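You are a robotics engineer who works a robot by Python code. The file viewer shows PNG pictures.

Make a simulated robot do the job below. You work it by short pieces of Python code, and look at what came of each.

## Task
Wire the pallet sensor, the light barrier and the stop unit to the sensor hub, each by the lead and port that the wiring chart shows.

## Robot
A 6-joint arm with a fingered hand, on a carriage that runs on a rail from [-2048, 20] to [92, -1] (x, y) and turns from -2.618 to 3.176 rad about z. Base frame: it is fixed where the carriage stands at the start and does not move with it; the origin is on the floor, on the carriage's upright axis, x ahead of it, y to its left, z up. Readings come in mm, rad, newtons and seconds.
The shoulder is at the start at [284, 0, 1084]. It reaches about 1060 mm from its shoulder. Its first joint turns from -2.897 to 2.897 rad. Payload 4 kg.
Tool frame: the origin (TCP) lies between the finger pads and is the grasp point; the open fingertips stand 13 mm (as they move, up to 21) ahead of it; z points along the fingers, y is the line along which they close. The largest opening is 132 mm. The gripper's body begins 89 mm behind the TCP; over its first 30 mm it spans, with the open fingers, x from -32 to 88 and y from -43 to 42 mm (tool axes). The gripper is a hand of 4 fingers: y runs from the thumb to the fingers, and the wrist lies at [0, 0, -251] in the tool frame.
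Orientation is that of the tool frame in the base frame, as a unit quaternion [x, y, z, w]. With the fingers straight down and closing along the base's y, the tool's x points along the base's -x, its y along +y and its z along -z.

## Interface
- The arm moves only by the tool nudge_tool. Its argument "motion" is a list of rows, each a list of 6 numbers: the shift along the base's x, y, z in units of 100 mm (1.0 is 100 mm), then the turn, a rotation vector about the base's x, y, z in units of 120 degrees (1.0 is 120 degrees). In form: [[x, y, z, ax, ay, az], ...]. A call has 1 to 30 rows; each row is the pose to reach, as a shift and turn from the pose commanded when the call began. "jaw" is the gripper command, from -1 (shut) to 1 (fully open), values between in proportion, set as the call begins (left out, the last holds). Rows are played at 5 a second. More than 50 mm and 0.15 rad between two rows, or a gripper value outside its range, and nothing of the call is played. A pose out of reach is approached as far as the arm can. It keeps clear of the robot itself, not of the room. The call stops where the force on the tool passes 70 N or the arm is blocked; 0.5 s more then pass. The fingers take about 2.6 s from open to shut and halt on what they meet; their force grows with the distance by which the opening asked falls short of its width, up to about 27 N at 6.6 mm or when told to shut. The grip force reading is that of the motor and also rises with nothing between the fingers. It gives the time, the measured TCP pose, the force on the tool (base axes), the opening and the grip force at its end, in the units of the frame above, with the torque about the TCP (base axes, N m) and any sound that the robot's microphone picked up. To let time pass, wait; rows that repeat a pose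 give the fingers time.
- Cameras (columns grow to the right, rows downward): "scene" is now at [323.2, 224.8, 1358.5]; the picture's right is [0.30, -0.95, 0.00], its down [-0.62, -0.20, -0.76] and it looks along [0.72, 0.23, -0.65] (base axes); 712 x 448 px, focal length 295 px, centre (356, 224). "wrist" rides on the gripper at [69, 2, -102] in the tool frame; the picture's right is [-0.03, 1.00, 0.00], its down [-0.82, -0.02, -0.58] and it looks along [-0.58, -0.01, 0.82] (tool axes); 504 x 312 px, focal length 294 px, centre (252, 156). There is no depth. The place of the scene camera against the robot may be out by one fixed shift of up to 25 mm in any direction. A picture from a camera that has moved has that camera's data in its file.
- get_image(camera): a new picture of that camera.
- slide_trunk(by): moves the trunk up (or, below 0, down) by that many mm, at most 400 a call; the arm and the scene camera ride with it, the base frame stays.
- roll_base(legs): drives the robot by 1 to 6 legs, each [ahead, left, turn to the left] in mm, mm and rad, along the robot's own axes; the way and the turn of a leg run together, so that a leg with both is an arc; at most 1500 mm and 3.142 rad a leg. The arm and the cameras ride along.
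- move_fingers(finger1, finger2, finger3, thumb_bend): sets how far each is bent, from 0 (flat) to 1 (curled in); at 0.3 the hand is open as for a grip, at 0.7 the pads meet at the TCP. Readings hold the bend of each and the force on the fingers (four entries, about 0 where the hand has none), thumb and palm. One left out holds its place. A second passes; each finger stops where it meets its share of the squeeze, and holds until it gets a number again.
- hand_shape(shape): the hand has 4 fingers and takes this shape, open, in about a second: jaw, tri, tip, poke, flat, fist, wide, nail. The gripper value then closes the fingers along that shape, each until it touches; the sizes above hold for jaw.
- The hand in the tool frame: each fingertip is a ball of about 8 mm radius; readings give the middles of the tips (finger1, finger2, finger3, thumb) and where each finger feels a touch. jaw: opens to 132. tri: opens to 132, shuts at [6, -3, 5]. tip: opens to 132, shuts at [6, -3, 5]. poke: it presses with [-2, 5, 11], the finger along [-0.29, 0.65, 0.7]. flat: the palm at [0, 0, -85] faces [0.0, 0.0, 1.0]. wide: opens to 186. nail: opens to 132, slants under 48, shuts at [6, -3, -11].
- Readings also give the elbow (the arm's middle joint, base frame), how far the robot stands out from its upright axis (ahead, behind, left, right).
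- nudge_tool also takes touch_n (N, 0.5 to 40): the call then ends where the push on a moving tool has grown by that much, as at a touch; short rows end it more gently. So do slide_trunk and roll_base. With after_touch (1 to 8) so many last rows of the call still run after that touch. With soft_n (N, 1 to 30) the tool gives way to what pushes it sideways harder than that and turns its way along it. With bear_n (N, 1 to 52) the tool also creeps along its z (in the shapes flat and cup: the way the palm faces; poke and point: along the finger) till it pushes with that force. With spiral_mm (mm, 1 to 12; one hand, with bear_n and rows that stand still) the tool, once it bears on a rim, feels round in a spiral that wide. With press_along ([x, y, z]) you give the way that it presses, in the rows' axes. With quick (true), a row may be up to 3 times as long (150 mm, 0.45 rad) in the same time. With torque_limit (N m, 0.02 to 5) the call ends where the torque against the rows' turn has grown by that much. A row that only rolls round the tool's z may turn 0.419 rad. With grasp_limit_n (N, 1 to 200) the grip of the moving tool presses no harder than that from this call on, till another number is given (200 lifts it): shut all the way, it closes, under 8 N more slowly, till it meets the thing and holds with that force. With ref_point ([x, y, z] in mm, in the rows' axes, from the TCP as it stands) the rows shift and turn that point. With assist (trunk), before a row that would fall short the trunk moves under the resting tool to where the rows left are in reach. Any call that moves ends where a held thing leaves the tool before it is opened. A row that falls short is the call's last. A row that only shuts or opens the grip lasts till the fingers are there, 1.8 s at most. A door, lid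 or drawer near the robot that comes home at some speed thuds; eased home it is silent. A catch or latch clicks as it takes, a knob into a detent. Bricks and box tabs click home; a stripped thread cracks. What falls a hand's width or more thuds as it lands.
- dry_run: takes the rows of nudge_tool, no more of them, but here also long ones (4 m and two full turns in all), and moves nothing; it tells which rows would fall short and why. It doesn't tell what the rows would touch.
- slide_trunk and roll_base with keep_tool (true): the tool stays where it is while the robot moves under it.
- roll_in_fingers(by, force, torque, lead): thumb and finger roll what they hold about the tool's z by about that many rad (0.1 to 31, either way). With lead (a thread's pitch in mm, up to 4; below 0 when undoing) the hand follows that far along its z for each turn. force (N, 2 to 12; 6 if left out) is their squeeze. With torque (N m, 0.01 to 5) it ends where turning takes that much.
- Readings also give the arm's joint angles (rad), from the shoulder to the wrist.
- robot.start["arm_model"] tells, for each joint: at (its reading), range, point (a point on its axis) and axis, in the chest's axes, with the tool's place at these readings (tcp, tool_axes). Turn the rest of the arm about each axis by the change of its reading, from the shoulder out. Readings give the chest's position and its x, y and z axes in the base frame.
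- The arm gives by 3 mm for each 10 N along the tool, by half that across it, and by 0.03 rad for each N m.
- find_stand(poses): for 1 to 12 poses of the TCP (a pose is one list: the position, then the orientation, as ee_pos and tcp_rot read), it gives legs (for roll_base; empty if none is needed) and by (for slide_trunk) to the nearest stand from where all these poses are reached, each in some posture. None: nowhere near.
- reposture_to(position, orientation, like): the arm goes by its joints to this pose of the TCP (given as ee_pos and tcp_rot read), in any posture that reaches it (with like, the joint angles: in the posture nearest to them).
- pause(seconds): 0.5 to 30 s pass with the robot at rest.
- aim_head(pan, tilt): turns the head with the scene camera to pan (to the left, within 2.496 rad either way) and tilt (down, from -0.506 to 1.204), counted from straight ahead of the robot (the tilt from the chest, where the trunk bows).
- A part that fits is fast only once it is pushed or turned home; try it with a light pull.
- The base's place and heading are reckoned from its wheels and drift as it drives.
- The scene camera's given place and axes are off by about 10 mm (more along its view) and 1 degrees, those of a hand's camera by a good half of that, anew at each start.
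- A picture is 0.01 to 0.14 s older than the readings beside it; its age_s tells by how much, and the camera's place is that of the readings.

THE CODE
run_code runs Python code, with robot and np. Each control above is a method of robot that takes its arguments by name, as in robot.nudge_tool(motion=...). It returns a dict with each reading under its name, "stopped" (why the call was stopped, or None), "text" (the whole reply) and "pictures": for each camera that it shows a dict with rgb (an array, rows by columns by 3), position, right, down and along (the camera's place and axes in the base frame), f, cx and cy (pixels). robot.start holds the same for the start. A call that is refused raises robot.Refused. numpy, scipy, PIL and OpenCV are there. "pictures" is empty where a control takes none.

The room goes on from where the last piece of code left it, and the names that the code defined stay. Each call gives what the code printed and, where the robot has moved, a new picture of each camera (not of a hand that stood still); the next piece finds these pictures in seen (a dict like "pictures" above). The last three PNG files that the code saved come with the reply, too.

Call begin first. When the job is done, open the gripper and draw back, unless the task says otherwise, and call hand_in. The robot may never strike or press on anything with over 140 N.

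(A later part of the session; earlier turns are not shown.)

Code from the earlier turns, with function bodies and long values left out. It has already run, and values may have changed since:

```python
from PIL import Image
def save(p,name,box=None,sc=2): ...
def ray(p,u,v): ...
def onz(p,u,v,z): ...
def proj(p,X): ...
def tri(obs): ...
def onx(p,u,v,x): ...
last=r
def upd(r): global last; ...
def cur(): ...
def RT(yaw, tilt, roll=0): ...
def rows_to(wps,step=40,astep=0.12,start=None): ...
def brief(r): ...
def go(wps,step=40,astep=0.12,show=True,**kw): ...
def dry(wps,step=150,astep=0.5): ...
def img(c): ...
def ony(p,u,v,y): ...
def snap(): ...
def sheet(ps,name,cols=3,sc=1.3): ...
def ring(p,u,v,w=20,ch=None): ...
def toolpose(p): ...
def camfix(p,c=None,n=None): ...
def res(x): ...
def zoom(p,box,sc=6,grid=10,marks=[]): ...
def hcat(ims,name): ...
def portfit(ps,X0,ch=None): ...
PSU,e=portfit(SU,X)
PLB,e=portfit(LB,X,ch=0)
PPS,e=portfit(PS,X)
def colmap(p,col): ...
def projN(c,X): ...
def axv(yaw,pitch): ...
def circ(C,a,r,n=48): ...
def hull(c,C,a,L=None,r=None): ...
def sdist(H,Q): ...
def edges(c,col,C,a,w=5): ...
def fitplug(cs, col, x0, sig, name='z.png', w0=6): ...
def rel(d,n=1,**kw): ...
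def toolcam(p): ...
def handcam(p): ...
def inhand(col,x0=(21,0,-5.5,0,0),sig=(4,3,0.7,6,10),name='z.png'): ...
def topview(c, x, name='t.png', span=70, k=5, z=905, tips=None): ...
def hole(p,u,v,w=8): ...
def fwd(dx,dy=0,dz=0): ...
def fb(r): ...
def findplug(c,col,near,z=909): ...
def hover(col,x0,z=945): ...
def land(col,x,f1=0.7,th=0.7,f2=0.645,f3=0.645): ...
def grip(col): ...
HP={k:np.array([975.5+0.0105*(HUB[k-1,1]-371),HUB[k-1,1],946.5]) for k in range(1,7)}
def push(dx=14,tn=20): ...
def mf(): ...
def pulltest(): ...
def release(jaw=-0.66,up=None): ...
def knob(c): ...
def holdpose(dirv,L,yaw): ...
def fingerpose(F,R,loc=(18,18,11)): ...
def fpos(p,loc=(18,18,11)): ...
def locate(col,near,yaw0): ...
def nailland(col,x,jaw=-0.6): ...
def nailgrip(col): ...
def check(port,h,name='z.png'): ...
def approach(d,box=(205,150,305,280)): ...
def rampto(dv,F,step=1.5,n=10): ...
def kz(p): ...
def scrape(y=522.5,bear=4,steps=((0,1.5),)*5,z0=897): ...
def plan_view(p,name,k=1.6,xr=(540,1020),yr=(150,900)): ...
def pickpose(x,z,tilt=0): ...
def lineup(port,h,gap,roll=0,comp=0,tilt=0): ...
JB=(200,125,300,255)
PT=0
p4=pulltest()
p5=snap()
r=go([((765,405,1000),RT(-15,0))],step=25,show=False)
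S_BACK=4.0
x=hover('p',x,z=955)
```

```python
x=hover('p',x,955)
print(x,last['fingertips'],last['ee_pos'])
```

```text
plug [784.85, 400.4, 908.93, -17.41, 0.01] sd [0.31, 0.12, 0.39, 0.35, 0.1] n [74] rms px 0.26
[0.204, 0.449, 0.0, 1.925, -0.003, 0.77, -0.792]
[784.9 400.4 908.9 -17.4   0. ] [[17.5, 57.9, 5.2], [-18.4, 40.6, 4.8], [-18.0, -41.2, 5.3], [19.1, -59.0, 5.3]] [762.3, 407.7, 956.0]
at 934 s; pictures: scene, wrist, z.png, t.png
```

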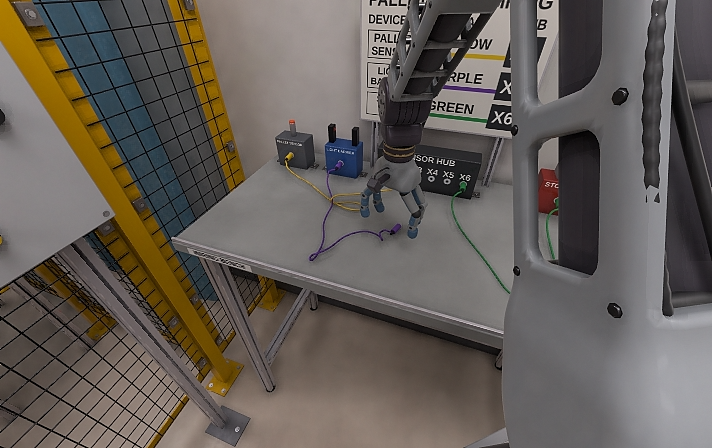

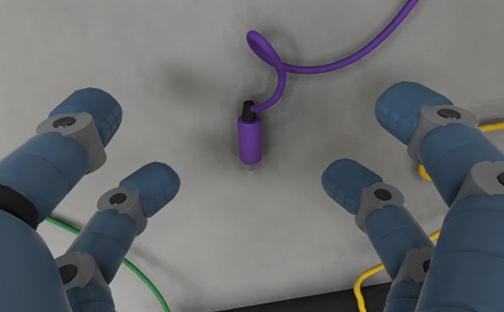

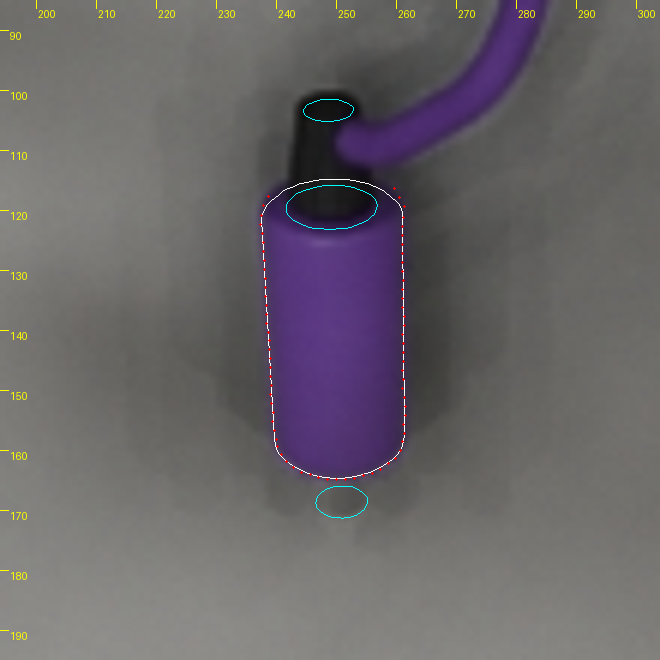

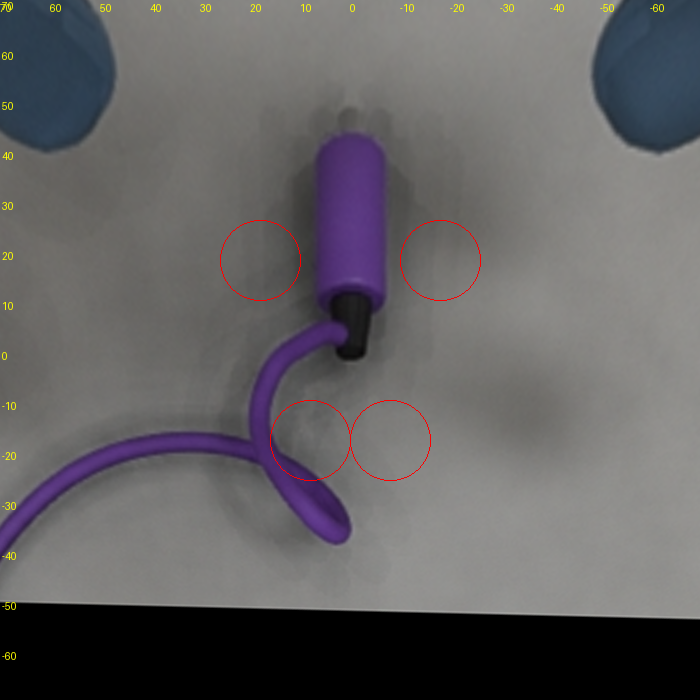

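```python
PT=-1.5
upd(robot.move_fingers(finger1=0.735,thumb_bend=0.665,finger2=0.645,finger3=0.645)); r=upd(robot.pause(seconds=2)); print(r['fingertips'])
r=go([pickpose(x,940)],step=8,show=False); fb(r)
p=snap()
zoom(p,(150,0,350,220),sc=4).save('z.png')
```

```text
[[18.0, 3.4, 2.0], [-17.8, 17.8, 5.1], [-18.4, -17.4, 5.1], [18.6, -13.7, 5.2]]
{'stopped': None, 'ee_pos': [763.4, 406.3, 940.5], 'ft_force': [0.1, 0.8, -0.1], 'grasp_force': 0.1, 'finger forces': [0.0, 0.0, 0.0, 0.0, 0.0, 0.0]}
at 938 s; pictures: scene, wrist, z.png
```

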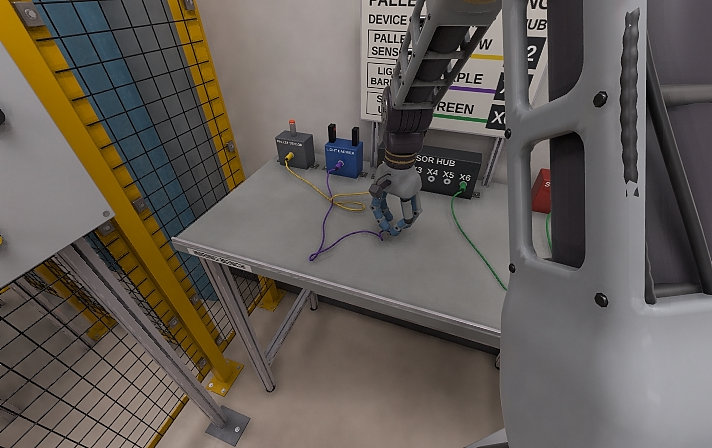

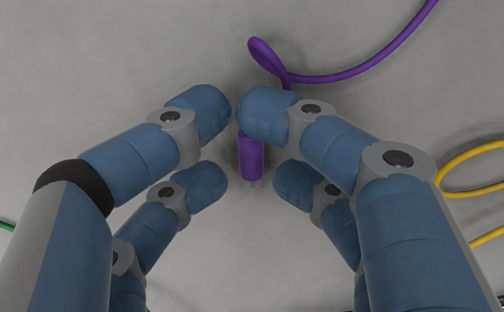

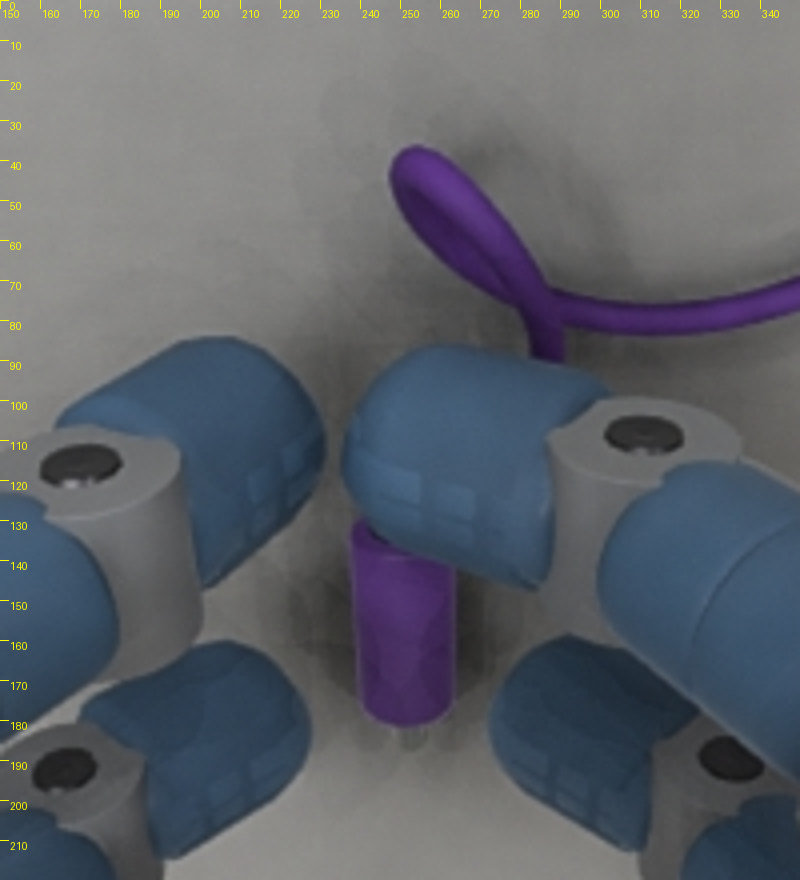

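```python
r=go([pickpose(x,928)],step=6,show=False,touch_n=3); fb(r)
p0=snap()
r=rel([0,0,-18],14,touch_n=2.5); fb(r); print(r.get('touch'),r['fingertips'])
h,p=inhand('p',sig=(4,3,3,6,0.1),name='a.png')
hcat([zoom(q,(150,0,350,260),sc=3) for q in (p0,p)],'z.png')
```

```text
{'stopped': None, 'ee_pos': [763.9, 408.1, 926.8], 'ft_force': [-0.2, -0.4, -0.5], 'grasp_force': 0.0, 'finger forces': [0.1, 0.0, 0.0, 0.0, 0.0, 0.1]}
{'stopped': "stopped in row 12: the force on the tool changed by as much as was asked; the commanded pose now lies on the row's line, as far along as the tool got", 'ee_pos': [762.0, 407.0, 915.3], 'ft_force': [0.0, -0.8, 1.3], 'grasp_force': 0.3, 'finger forces': [0.0, 1.2, 0.1, 0.1, 0.1, 0.0]}
   > stopped in row 12 the force on the tool changed by as much as was asked; the commanded pose now lies on the row's line, as far along as the tool got
[None, [-22.4, 17.1, 14.7], None, None] [[18.0, 3.4, 2.0], [-17.8, 17.8, 5.1], [-18.4, -17.4, 5.1], [18.6, -13.7, 5.2]]
plug [18.88, -1.87, -3.08, 0.16, 0.02] sd [0.41, 0.04, 0.41, 0.25, 0.1] n [89] rms px 0.26
at 943 s; pictures: scene, wrist, a.png, z.png
```

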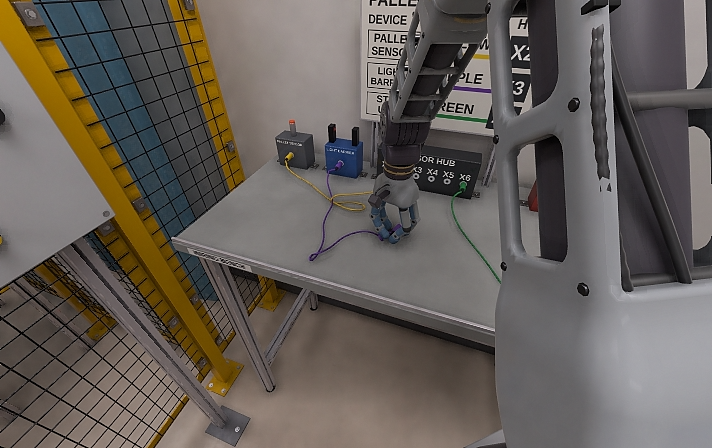

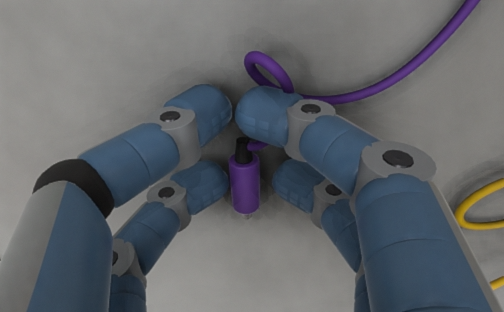

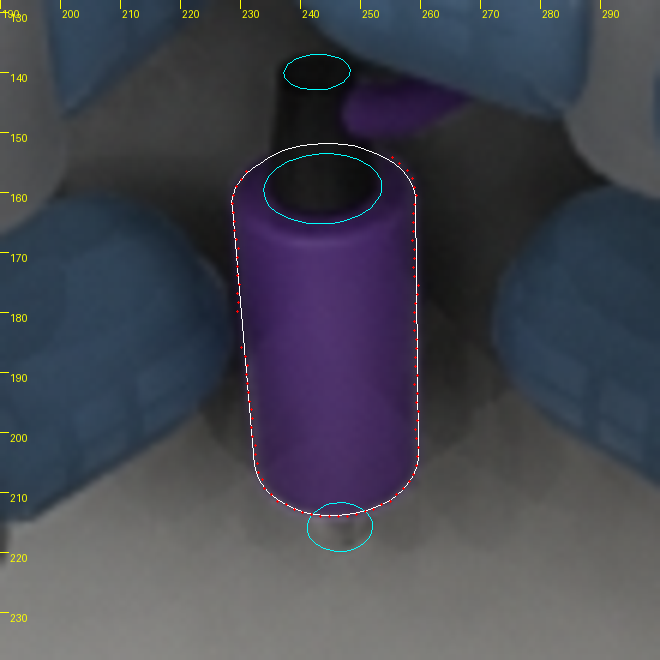

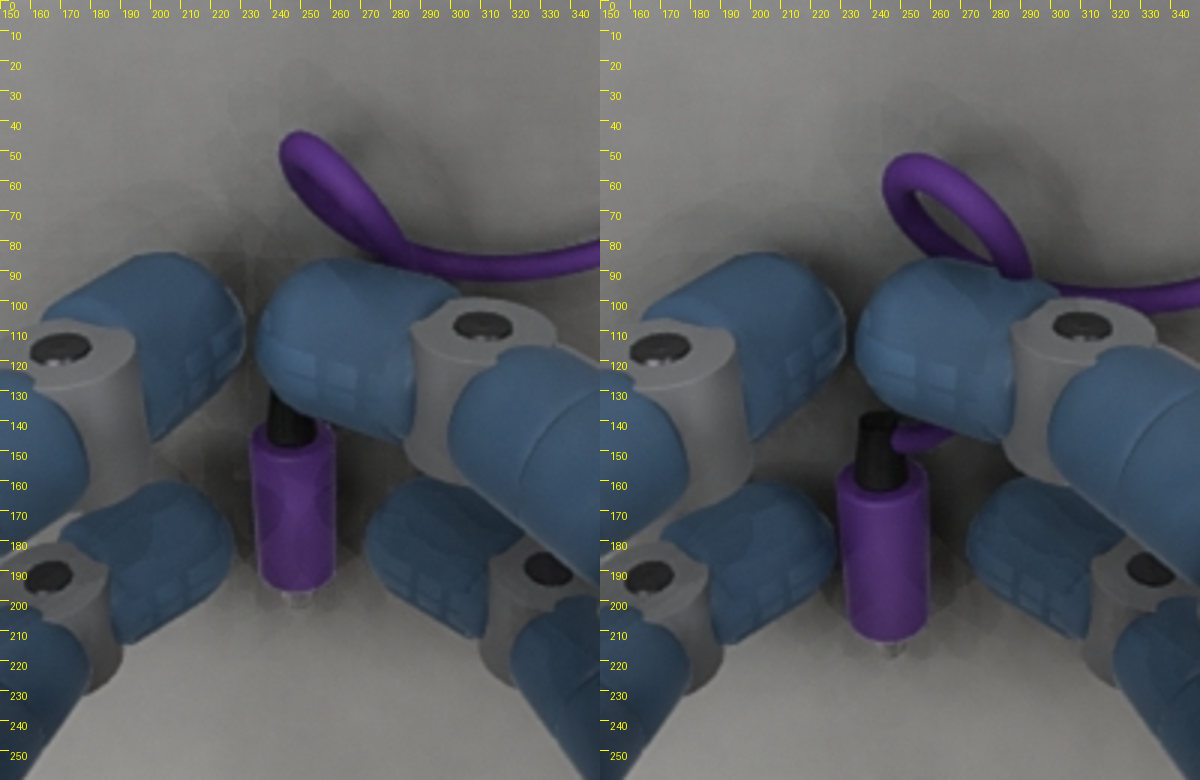

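```python
l=axv(x[3]+90,0)
r=rel(np.array([0,0,1.5])-1.7*l,3); fb(r)
H=grip('p'); print(last['fingertips'],last.get('touch'),last['finger forces'])
```

```text
{'stopped': None, 'ee_pos': [762.7, 405.9, 916.1], 'ft_force': [-0.2, 0.1, -0.1], 'grasp_force': 0.0, 'finger forces': [0.0, 0.1, 0.1, 0.0, 0.0, 0.1]}
{'stopped': None, 'ee_pos': [762.1, 407.0, 913.8], 'ft_force': [-0.2, 0.5, 7.8], 'mean force': [-0.57, 0.18, 4.0], 'grasp_force': 4.7, 'finger forces': [0.0, 3.0, 5.0, 0.0, 0.1, 0.0]}
[None, [-23.1, 16.8, 14.6], [-22.4, -16.6, 14.7], None]
{'stopped': None, 'ee_pos': [762.3, 407.4, 913.3], 'ft_force': [-0.4, 0.6, 5.7], 'mean force': [-0.09, 0.06, 4.79], 'grasp_force': 26.7, 'finger forces': [0.0, 24.2, 24.7, 0.0, 0.0, 0.0]}
[[17.8, 3.5, 5.9], [-18.3, 11.6, 5.2], [-18.5, -11.1, 5.3], [19.1, -5.3, 4.8]] [None, [-17.5, 7.1, 5.4], [-19.1, -6.1, 4.9], None]
plug [20.94, 1.21, -4.88, -1.17, 0.04] sd [0.23, 0.09, 0.19, 0.45, 0.11] n [43] rms px 0.64
{'stopped': None, 'ee_pos': [763.3, 405.6, 920.2], 'ft_force': [-0.4, -0.2, 0.3], 'grasp_force': 26.7, 'finger forces': [0.0, 23.8, 24.0, 0.1, 0.1, 0.1]}
plug [20.73, 1.33, -4.9, -1.28, 0.03] sd [0.22, 0.08, 0.17, 0.41, 0.11] n [45] rms px 0.61
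[[17.8, 3.5, 5.9], [-18.3, 11.6, 5.2], [-18.5, -11.1, 5.3], [19.1, -5.3, 4.8]] [None, [-18.0, 7.2, 4.6], [-19.0, -6.5, 5.2], None] [0.1, 23.9, 23.9, 0.1, 0.1, 0.0]
at 950 s; pictures: scene, wrist, a.png, z.png
```

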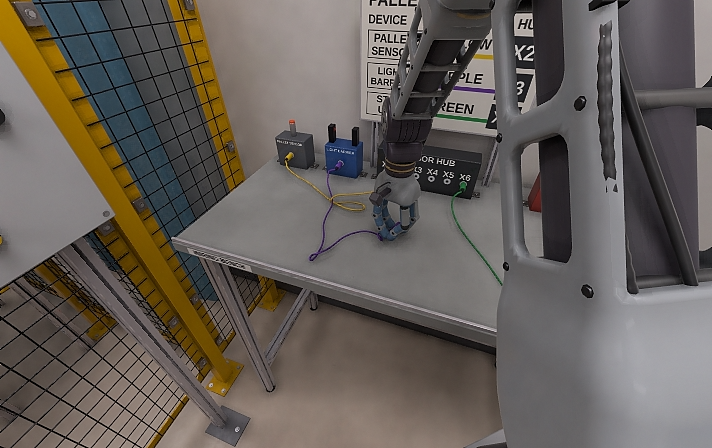

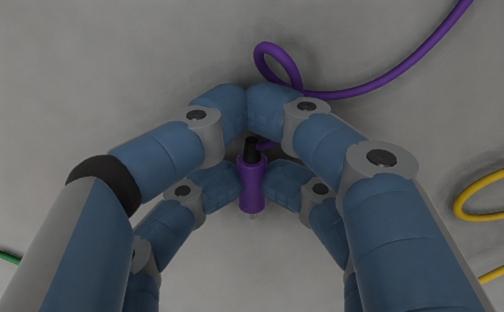

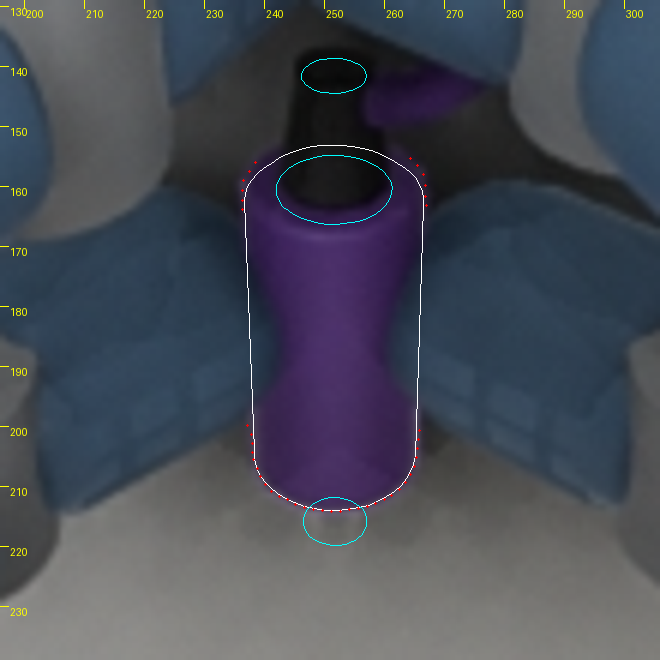

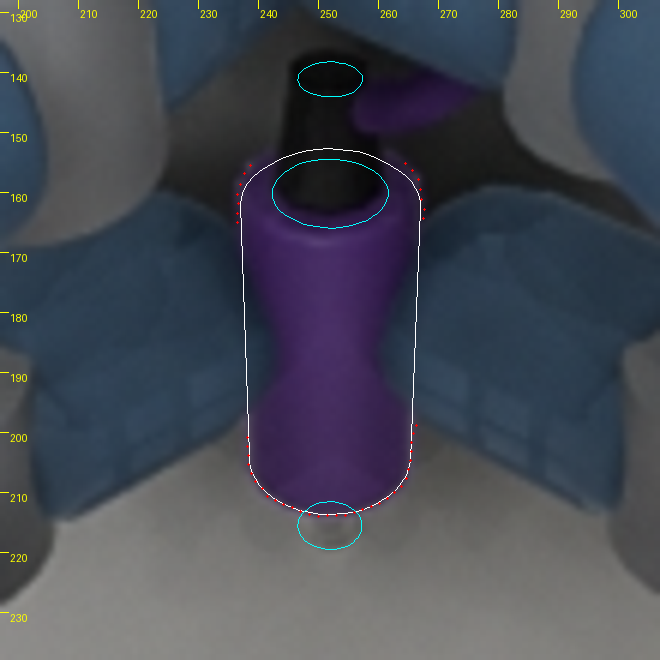

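```python
r=rel([0,0,32],6,touch_n=8); fb(r); print(r.get('touch'))
P,R=lineup(HP[3],H,70,0,0,-1.5); print(P)
r=go([(P,R)],step=10,astep=0.05,show=False,touch_n=8); fb(r); print(r.get('touch'))
H,p=inhand('p',x0=(21,0,-5.1,0,1.5),sig=(4,3,0.1,6,0.1))
```

```text
{'stopped': None, 'ee_pos': [762.5, 405.5, 952.4], 'ft_force': [-0.2, -0.7, -0.4], 'grasp_force': 26.2, 'finger forces': [0.1, 23.8, 23.9, 0.1, 0.0, 0.0]}
[None, [-17.0, 6.1, 5.1], [-18.4, -6.3, 6.2], None]
[862.1 392.4 952.5]
{'stopped': None, 'ee_pos': [862.5, 391.4, 952.6], 'ft_force': [-0.3, -0.2, 0.1], 'grasp_force': 27.2, 'finger forces': [0.0, 23.7, 23.7, 0.1, 0.1, 0.0]}
[None, [-18.1, 7.1, 5.7], [-18.8, -5.7, 6.1], None]
plug [20.63, 1.36, -5.06, -1.26, 1.52] sd [0.16, 0.06, 0.11, 0.3, 0.1] n [53] rms px 0.36
at 957 s; pictures: scene, wrist, z.png
```

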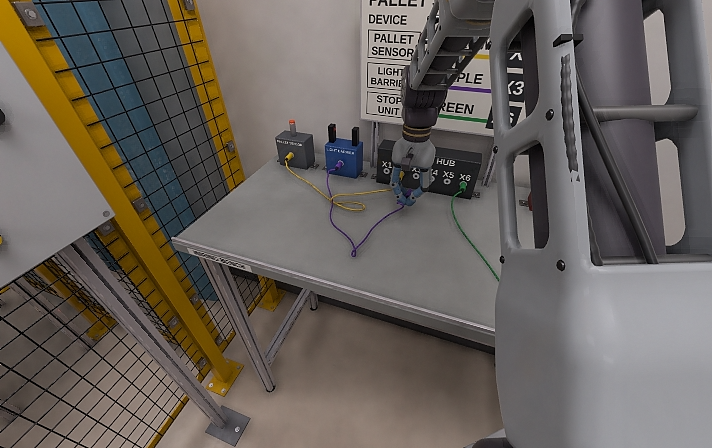

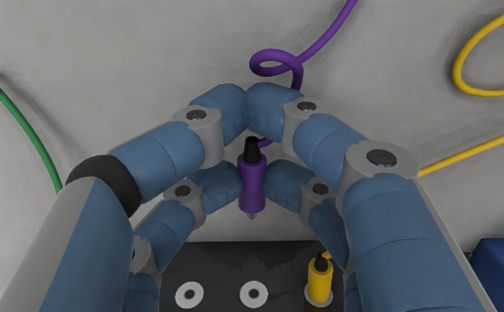

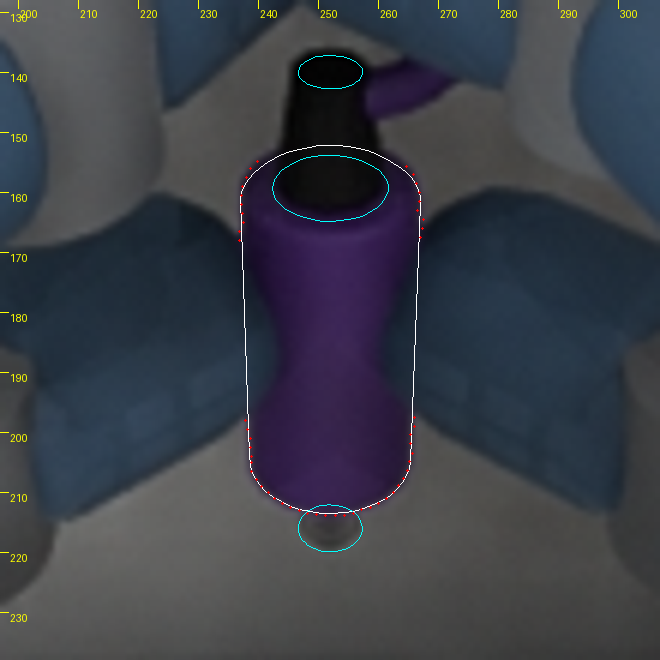

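```python
r=go([lineup(HP[3],H,18,0,0,-1.5)],step=6,show=False,touch_n=5); fb(r); print(r.get('touch'))
H,p=inhand('p',x0=(21,0,-5.1,0,1.5),sig=(4,3,0.1,6,0.1),name='a.png')
d=check(HP[3],H)
```

```text
{'stopped': None, 'ee_pos': [914.7, 392.5, 951.7], 'ft_force': [0.0, -0.1, 0.2], 'grasp_force': 26.5, 'finger forces': [0.0, 23.7, 23.6, 0.0, 0.0, 0.0]}
[None, [-18.2, 7.2, 5.9], [-18.6, -6.0, 6.1], None]
plug [20.72, 1.35, -5.01, -1.37, 1.53] sd [0.19, 0.07, 0.15, 0.34, 0.11] n [47] rms px 0.49
pred 250.4 242.2 seen 251.0 241.0 area 86 port [975.7 392.4 945.7] tip [957.  393.5 946.6] tip->port [18.7 -0.9 -0.9] euler [-0.   1.5 -0.6]
at 961 s; pictures: scene, wrist, a.png, z.png
```

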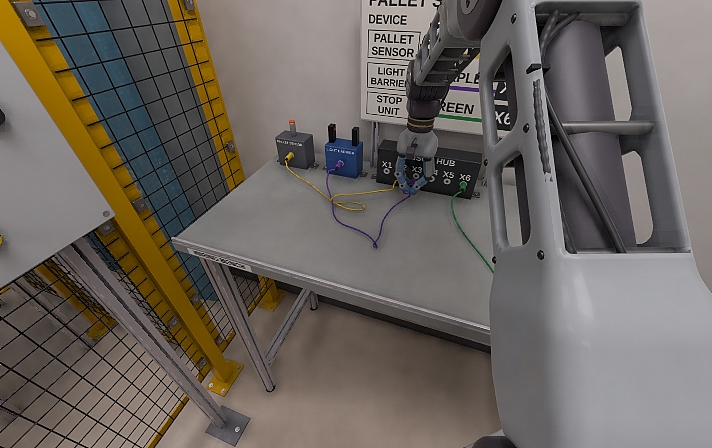

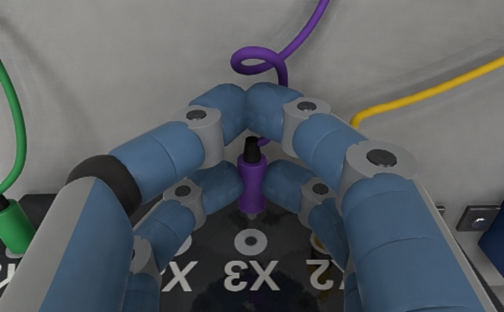

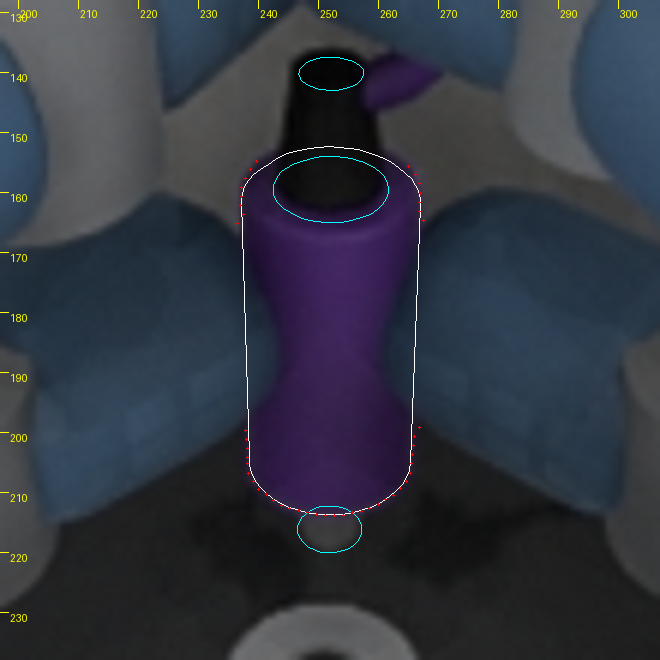

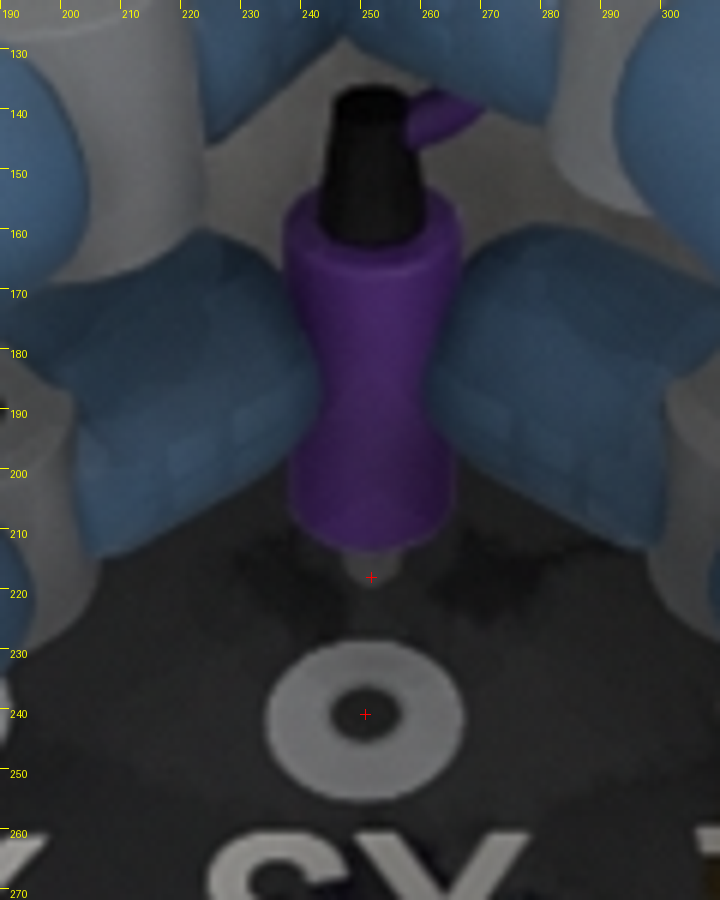

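```python
p2=approach(d,JB); print(last['finger forces'],last.get('touch'))
```

```text
{'stopped': None, 'ee_pos': [928.1, 391.6, 950.2], 'ft_force': [0.0, -0.6, 0.3], 'grasp_force': 26.7, 'finger forces': [0.0, 23.7, 23.6, 0.1, 0.1, 0.0]}
{'stopped': "stopped in row 12: the force on the tool changed by as much as was asked; the commanded pose now lies on the row's line, as far along as the tool got", 'ee_pos': [934.1, 391.5, 952.4], 'ft_force': [-0.8, 0.3, 0.2], 'grasp_force': 27.0, 'finger forces': [0.0, 24.0, 23.7, 0.0, 0.1, 0.0]}
   > stopped in row 12 the force on the tool changed by as much as was asked; the commanded pose now lies on the row's line, as far along as the tool got
[-0.39, 0.15, 0.8] [None, [-17.9, 6.8, 6.6], [-19.2, -6.0, 6.5], None]
[0.0, 24.1, 23.8, 0.0, 0.0, 0.1] [None, [-17.9, 6.8, 6.6], [-19.2, -6.0, 6.5], None]
at 966 s; pictures: scene, wrist, z.png
```

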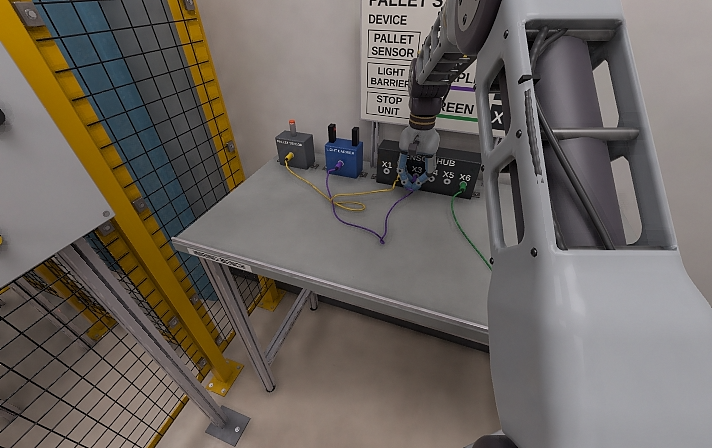

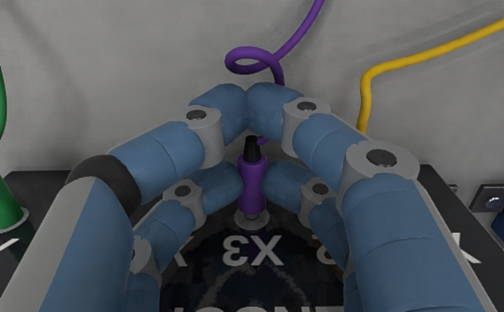

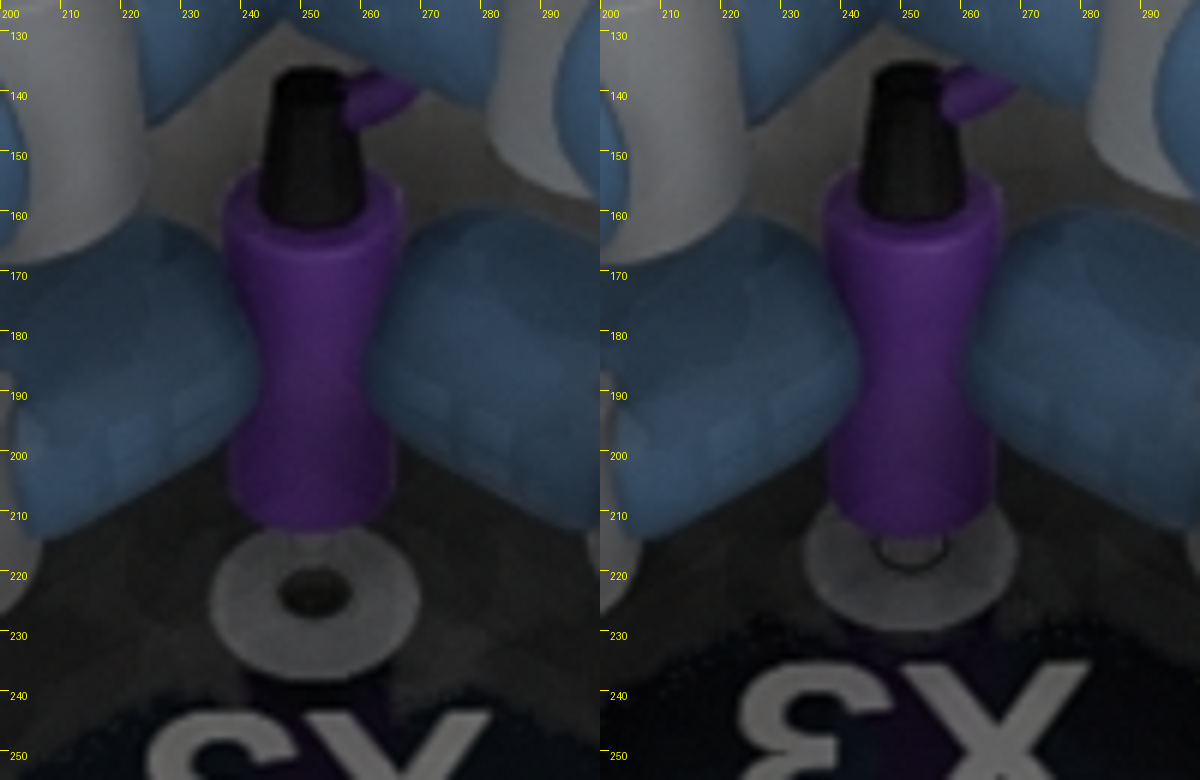

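```python
p3=push(14); print(last['finger forces'],last.get('touch'))
hcat([zoom(q,JB,sc=6) for q in (p2,p3)],'z.png')
```

```text
{'stopped': None, 'ee_pos': [941.8, 391.0, 951.3], 'ft_force': [-19.5, -0.9, 5.6], 'grasp_force': 26.8, 'finger forces': [0.0, 25.0, 26.9, 0.0, 0.1, 0.1]}
   > heard snap
[-19.04, -0.93, 4.99] None
[0.1, 25.0, 26.4, 0.0, 0.1, 0.1] [None, [-18.3, 7.0, 4.7], [-19.3, -5.8, 4.8], None]
at 972 s; pictures: scene, wrist, z.png
```

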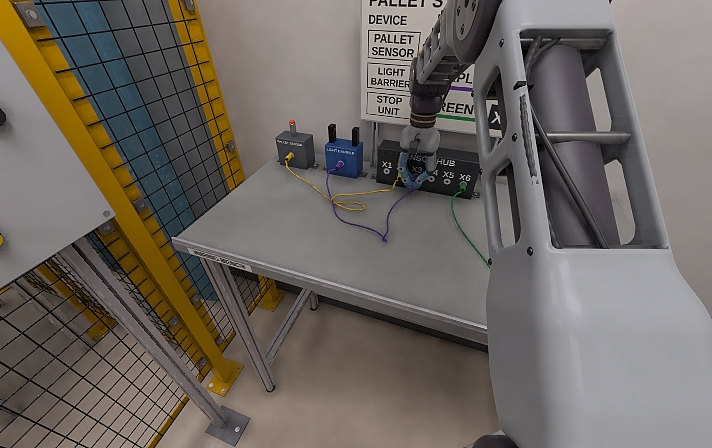

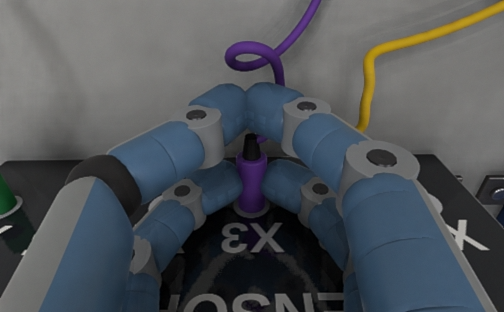

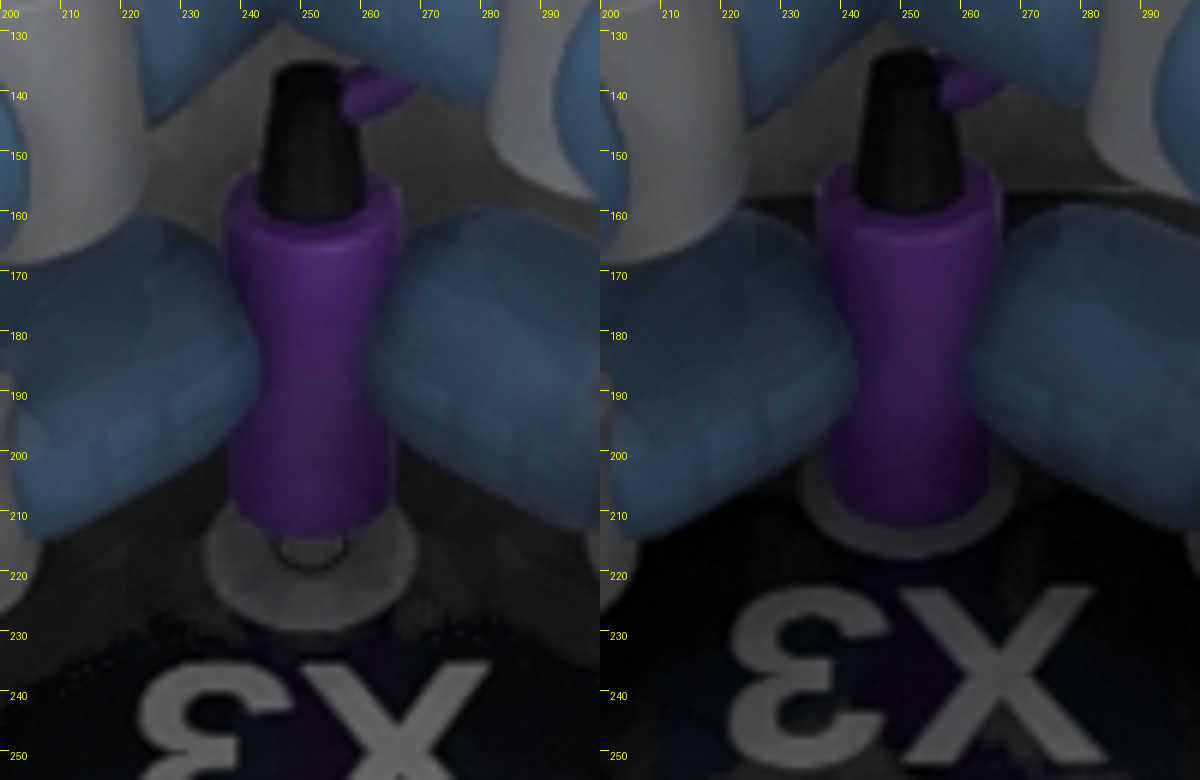

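```python
p4=pulltest()
hcat([zoom(q,JB,sc=6) for q in (p3,p4)],'z.png')
```

```text
unloaded [-0.6 -0.4  2.8] None
pull [3.5 0.1 2.3] [941.0, 390.9, 952.4] None
rest [0.7 0.  2.7] None
at 979 s; pictures: scene, wrist, z.png
```

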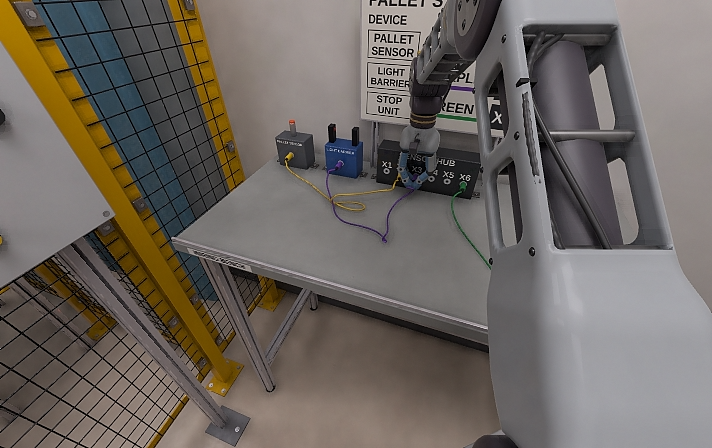

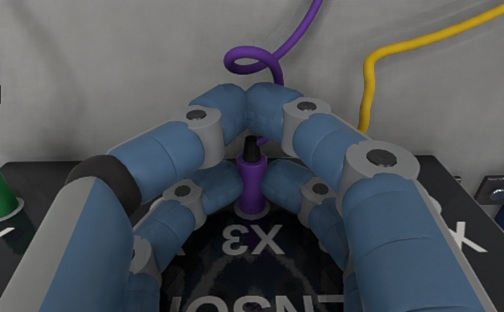

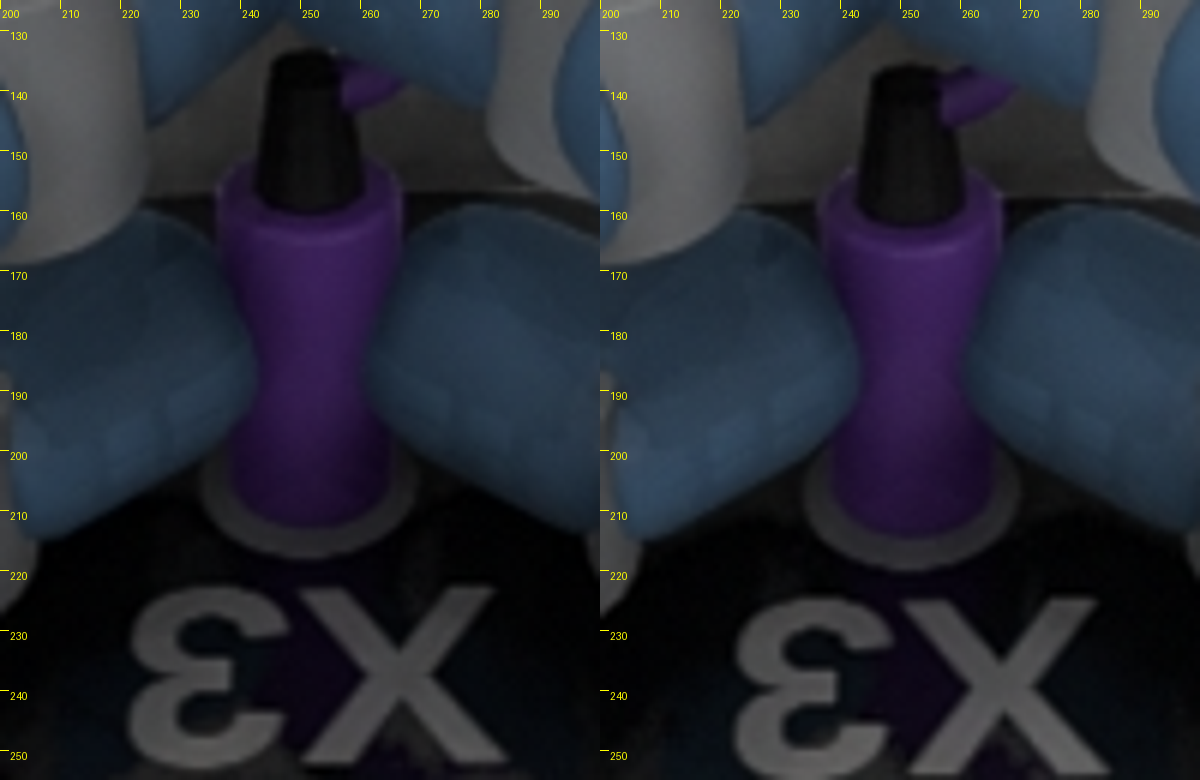

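```python
release()
p=snap(); zoom(p,(130,120,400,300),sc=4).save('z.png')
```

```text
{'stopped': None, 'ee_pos': [940.3, 391.5, 951.2], 'ft_force': [0.3, -1.4, -0.3], 'mean force': [0.46, -0.26, 0.92], 'grasp_force': 0.0, 'finger forces': [0.0, 0.0, 0.0, 0.0, 0.0, 0.1]}
[[18.4, 19.2, 5.1], [-18.3, 19.6, 4.5], [-17.8, -19.5, 5.4], [19.5, -18.3, 5.4]]
{'stopped': None, 'ee_pos': [933.4, 392.5, 975.4], 'ft_force': [-0.6, 0.7, -0.3], 'grasp_force': 0.0, 'finger forces': [0.0, 0.0, 0.0, 0.1, 0.0, 0.0]}
{'stopped': None, 'ee_pos': [910.2, 393.4, 1000.5], 'ft_force': [-0.5, -0.9, -0.3], 'grasp_force': 0.0, 'finger forces': [0.1, 0.0, 0.1, 0.1, 0.0, 0.0]}
at 984 s; pictures: scene, wrist, z.png
```

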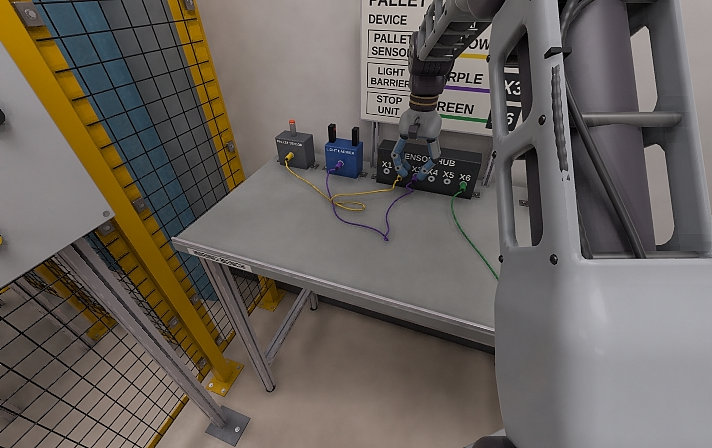

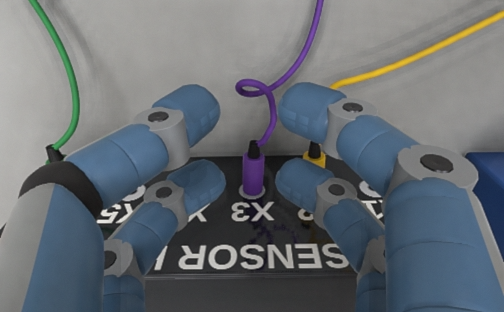

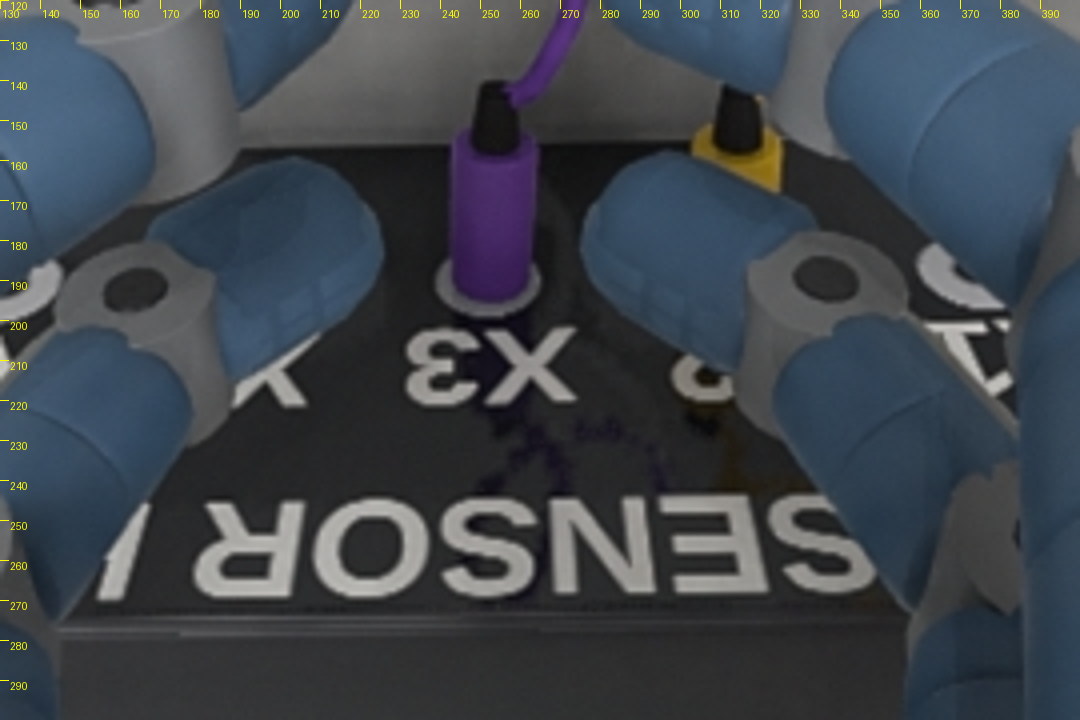

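```python
print(PSU,PLB,PPS)
r=go([(np.array([885,370,1020.]),RT(-0.6,0))],step=15,show=False,touch_n=6); fb(r)
r=rel([0,0,0],10,jaw=1); fb(r)
p=snap(); im=Image.fromarray(p['rgb']).rotate(180).resize((1512,936),Image.BICUBIC); im.save('z.png')
```

```text
[972.6  40.8 946.3] [977.7 616.  947. ] [979.  780.3 947.1]
{'stopped': None, 'ee_pos': [884.9, 367.9, 1019.6], 'ft_force': [-0.4, 0.2, 0.0], 'grasp_force': 0.0, 'finger forces': [0.1, 0.1, 0.0, 0.1, 0.0, 0.0]}
{'stopped': None, 'ee_pos': [884.9, 368.1, 1019.6], 'ft_force': [0.2, -0.4, 0.6], 'mean force': [-0.07, 0.07, 0.05], 'grasp_force': 0.1, 'finger forces': [0.1, 0.0, 0.0, 0.1, 0.0, 0.1]}
at 991 s; pictures: scene, wrist, z.png
```

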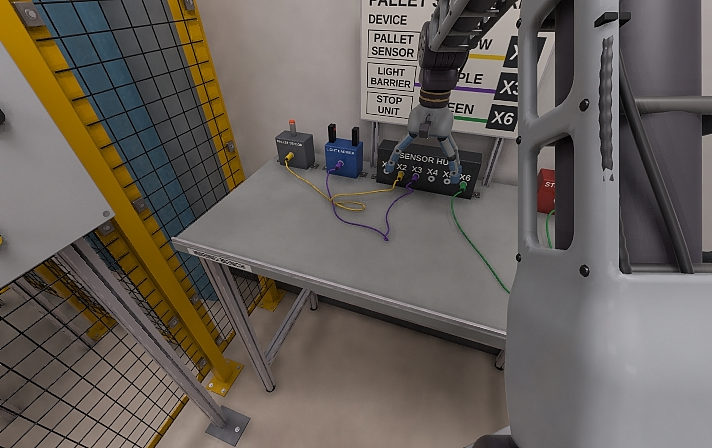

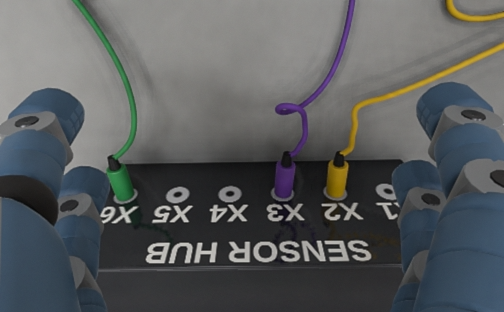

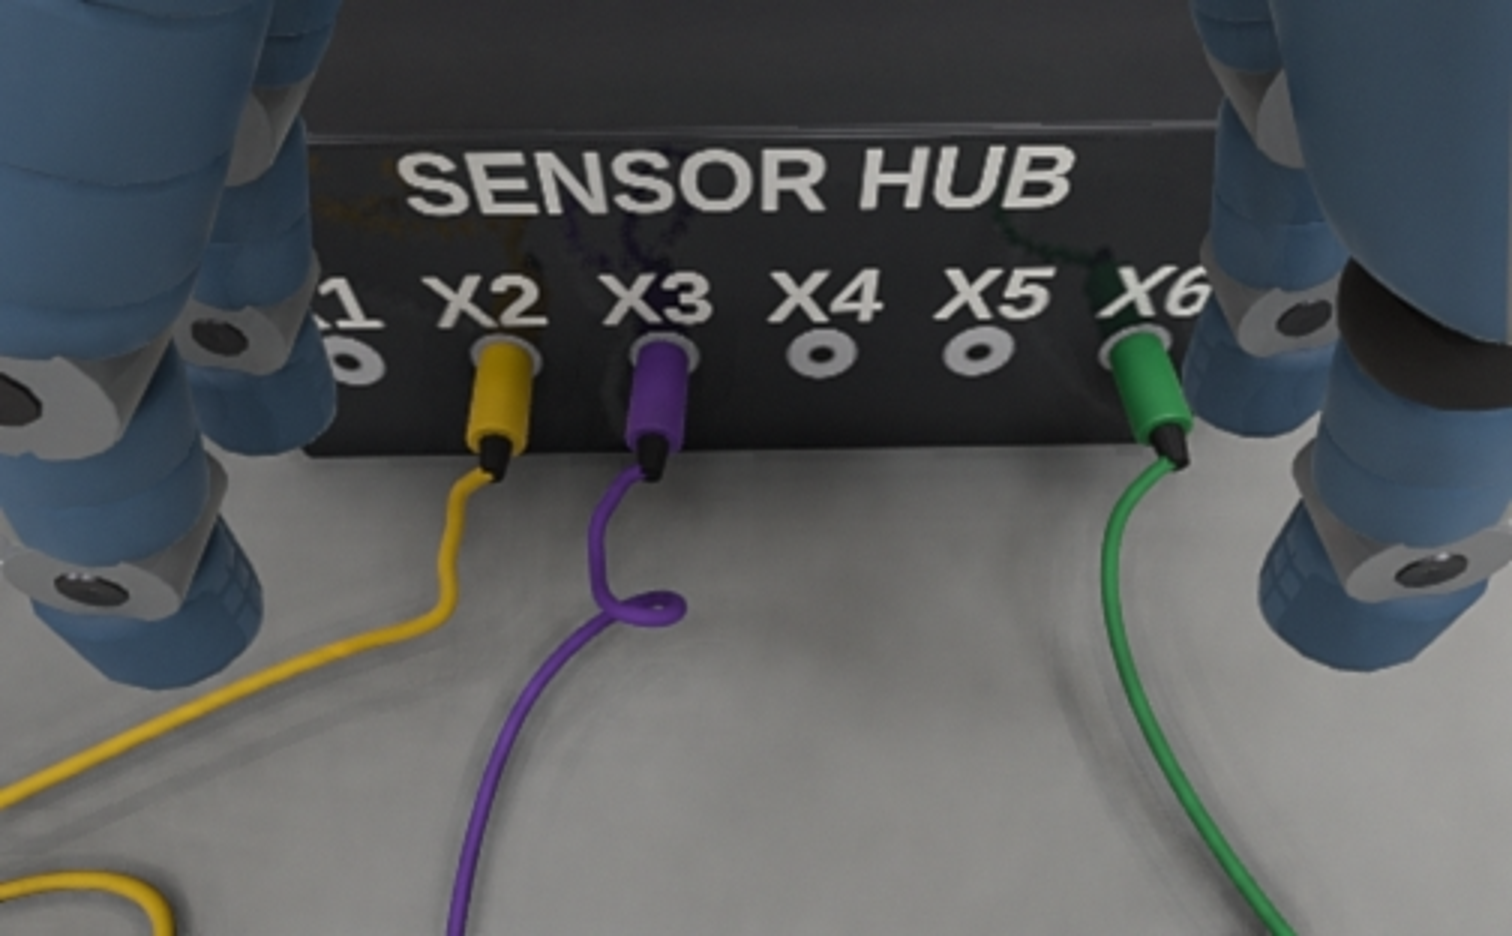

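```python
w=[(np.array([865,500,1035.]),None),(np.array([870,697,1035.]),None)]
dry(w)
r=go(w,step=20,show=False,touch_n=6); fb(r)
p=snap(); im=Image.fromarray(p['rgb']).rotate(180).resize((1512,936),Image.BICUBIC); im.save('z.png')
```

```text
every row is in reach
fingertips at the last pose, as now bent (base frame): [[852.0, 772.0, 1031.0], [888.0, 772.0, 1031.0], [887.0, 624.0, 1031.0], [850.0, 624.0, 1031.0]]
{'stopped': None, 'ee_pos': [870.5, 698.0, 1036.4], 'ft_force': [-0.9, -0.1, 0.0], 'grasp_force': 0.1, 'finger forces': [0.0, 0.1, 0.1, 0.1, 0.0, 0.1]}
at 1005 s; pictures: scene, wrist, z.png
```

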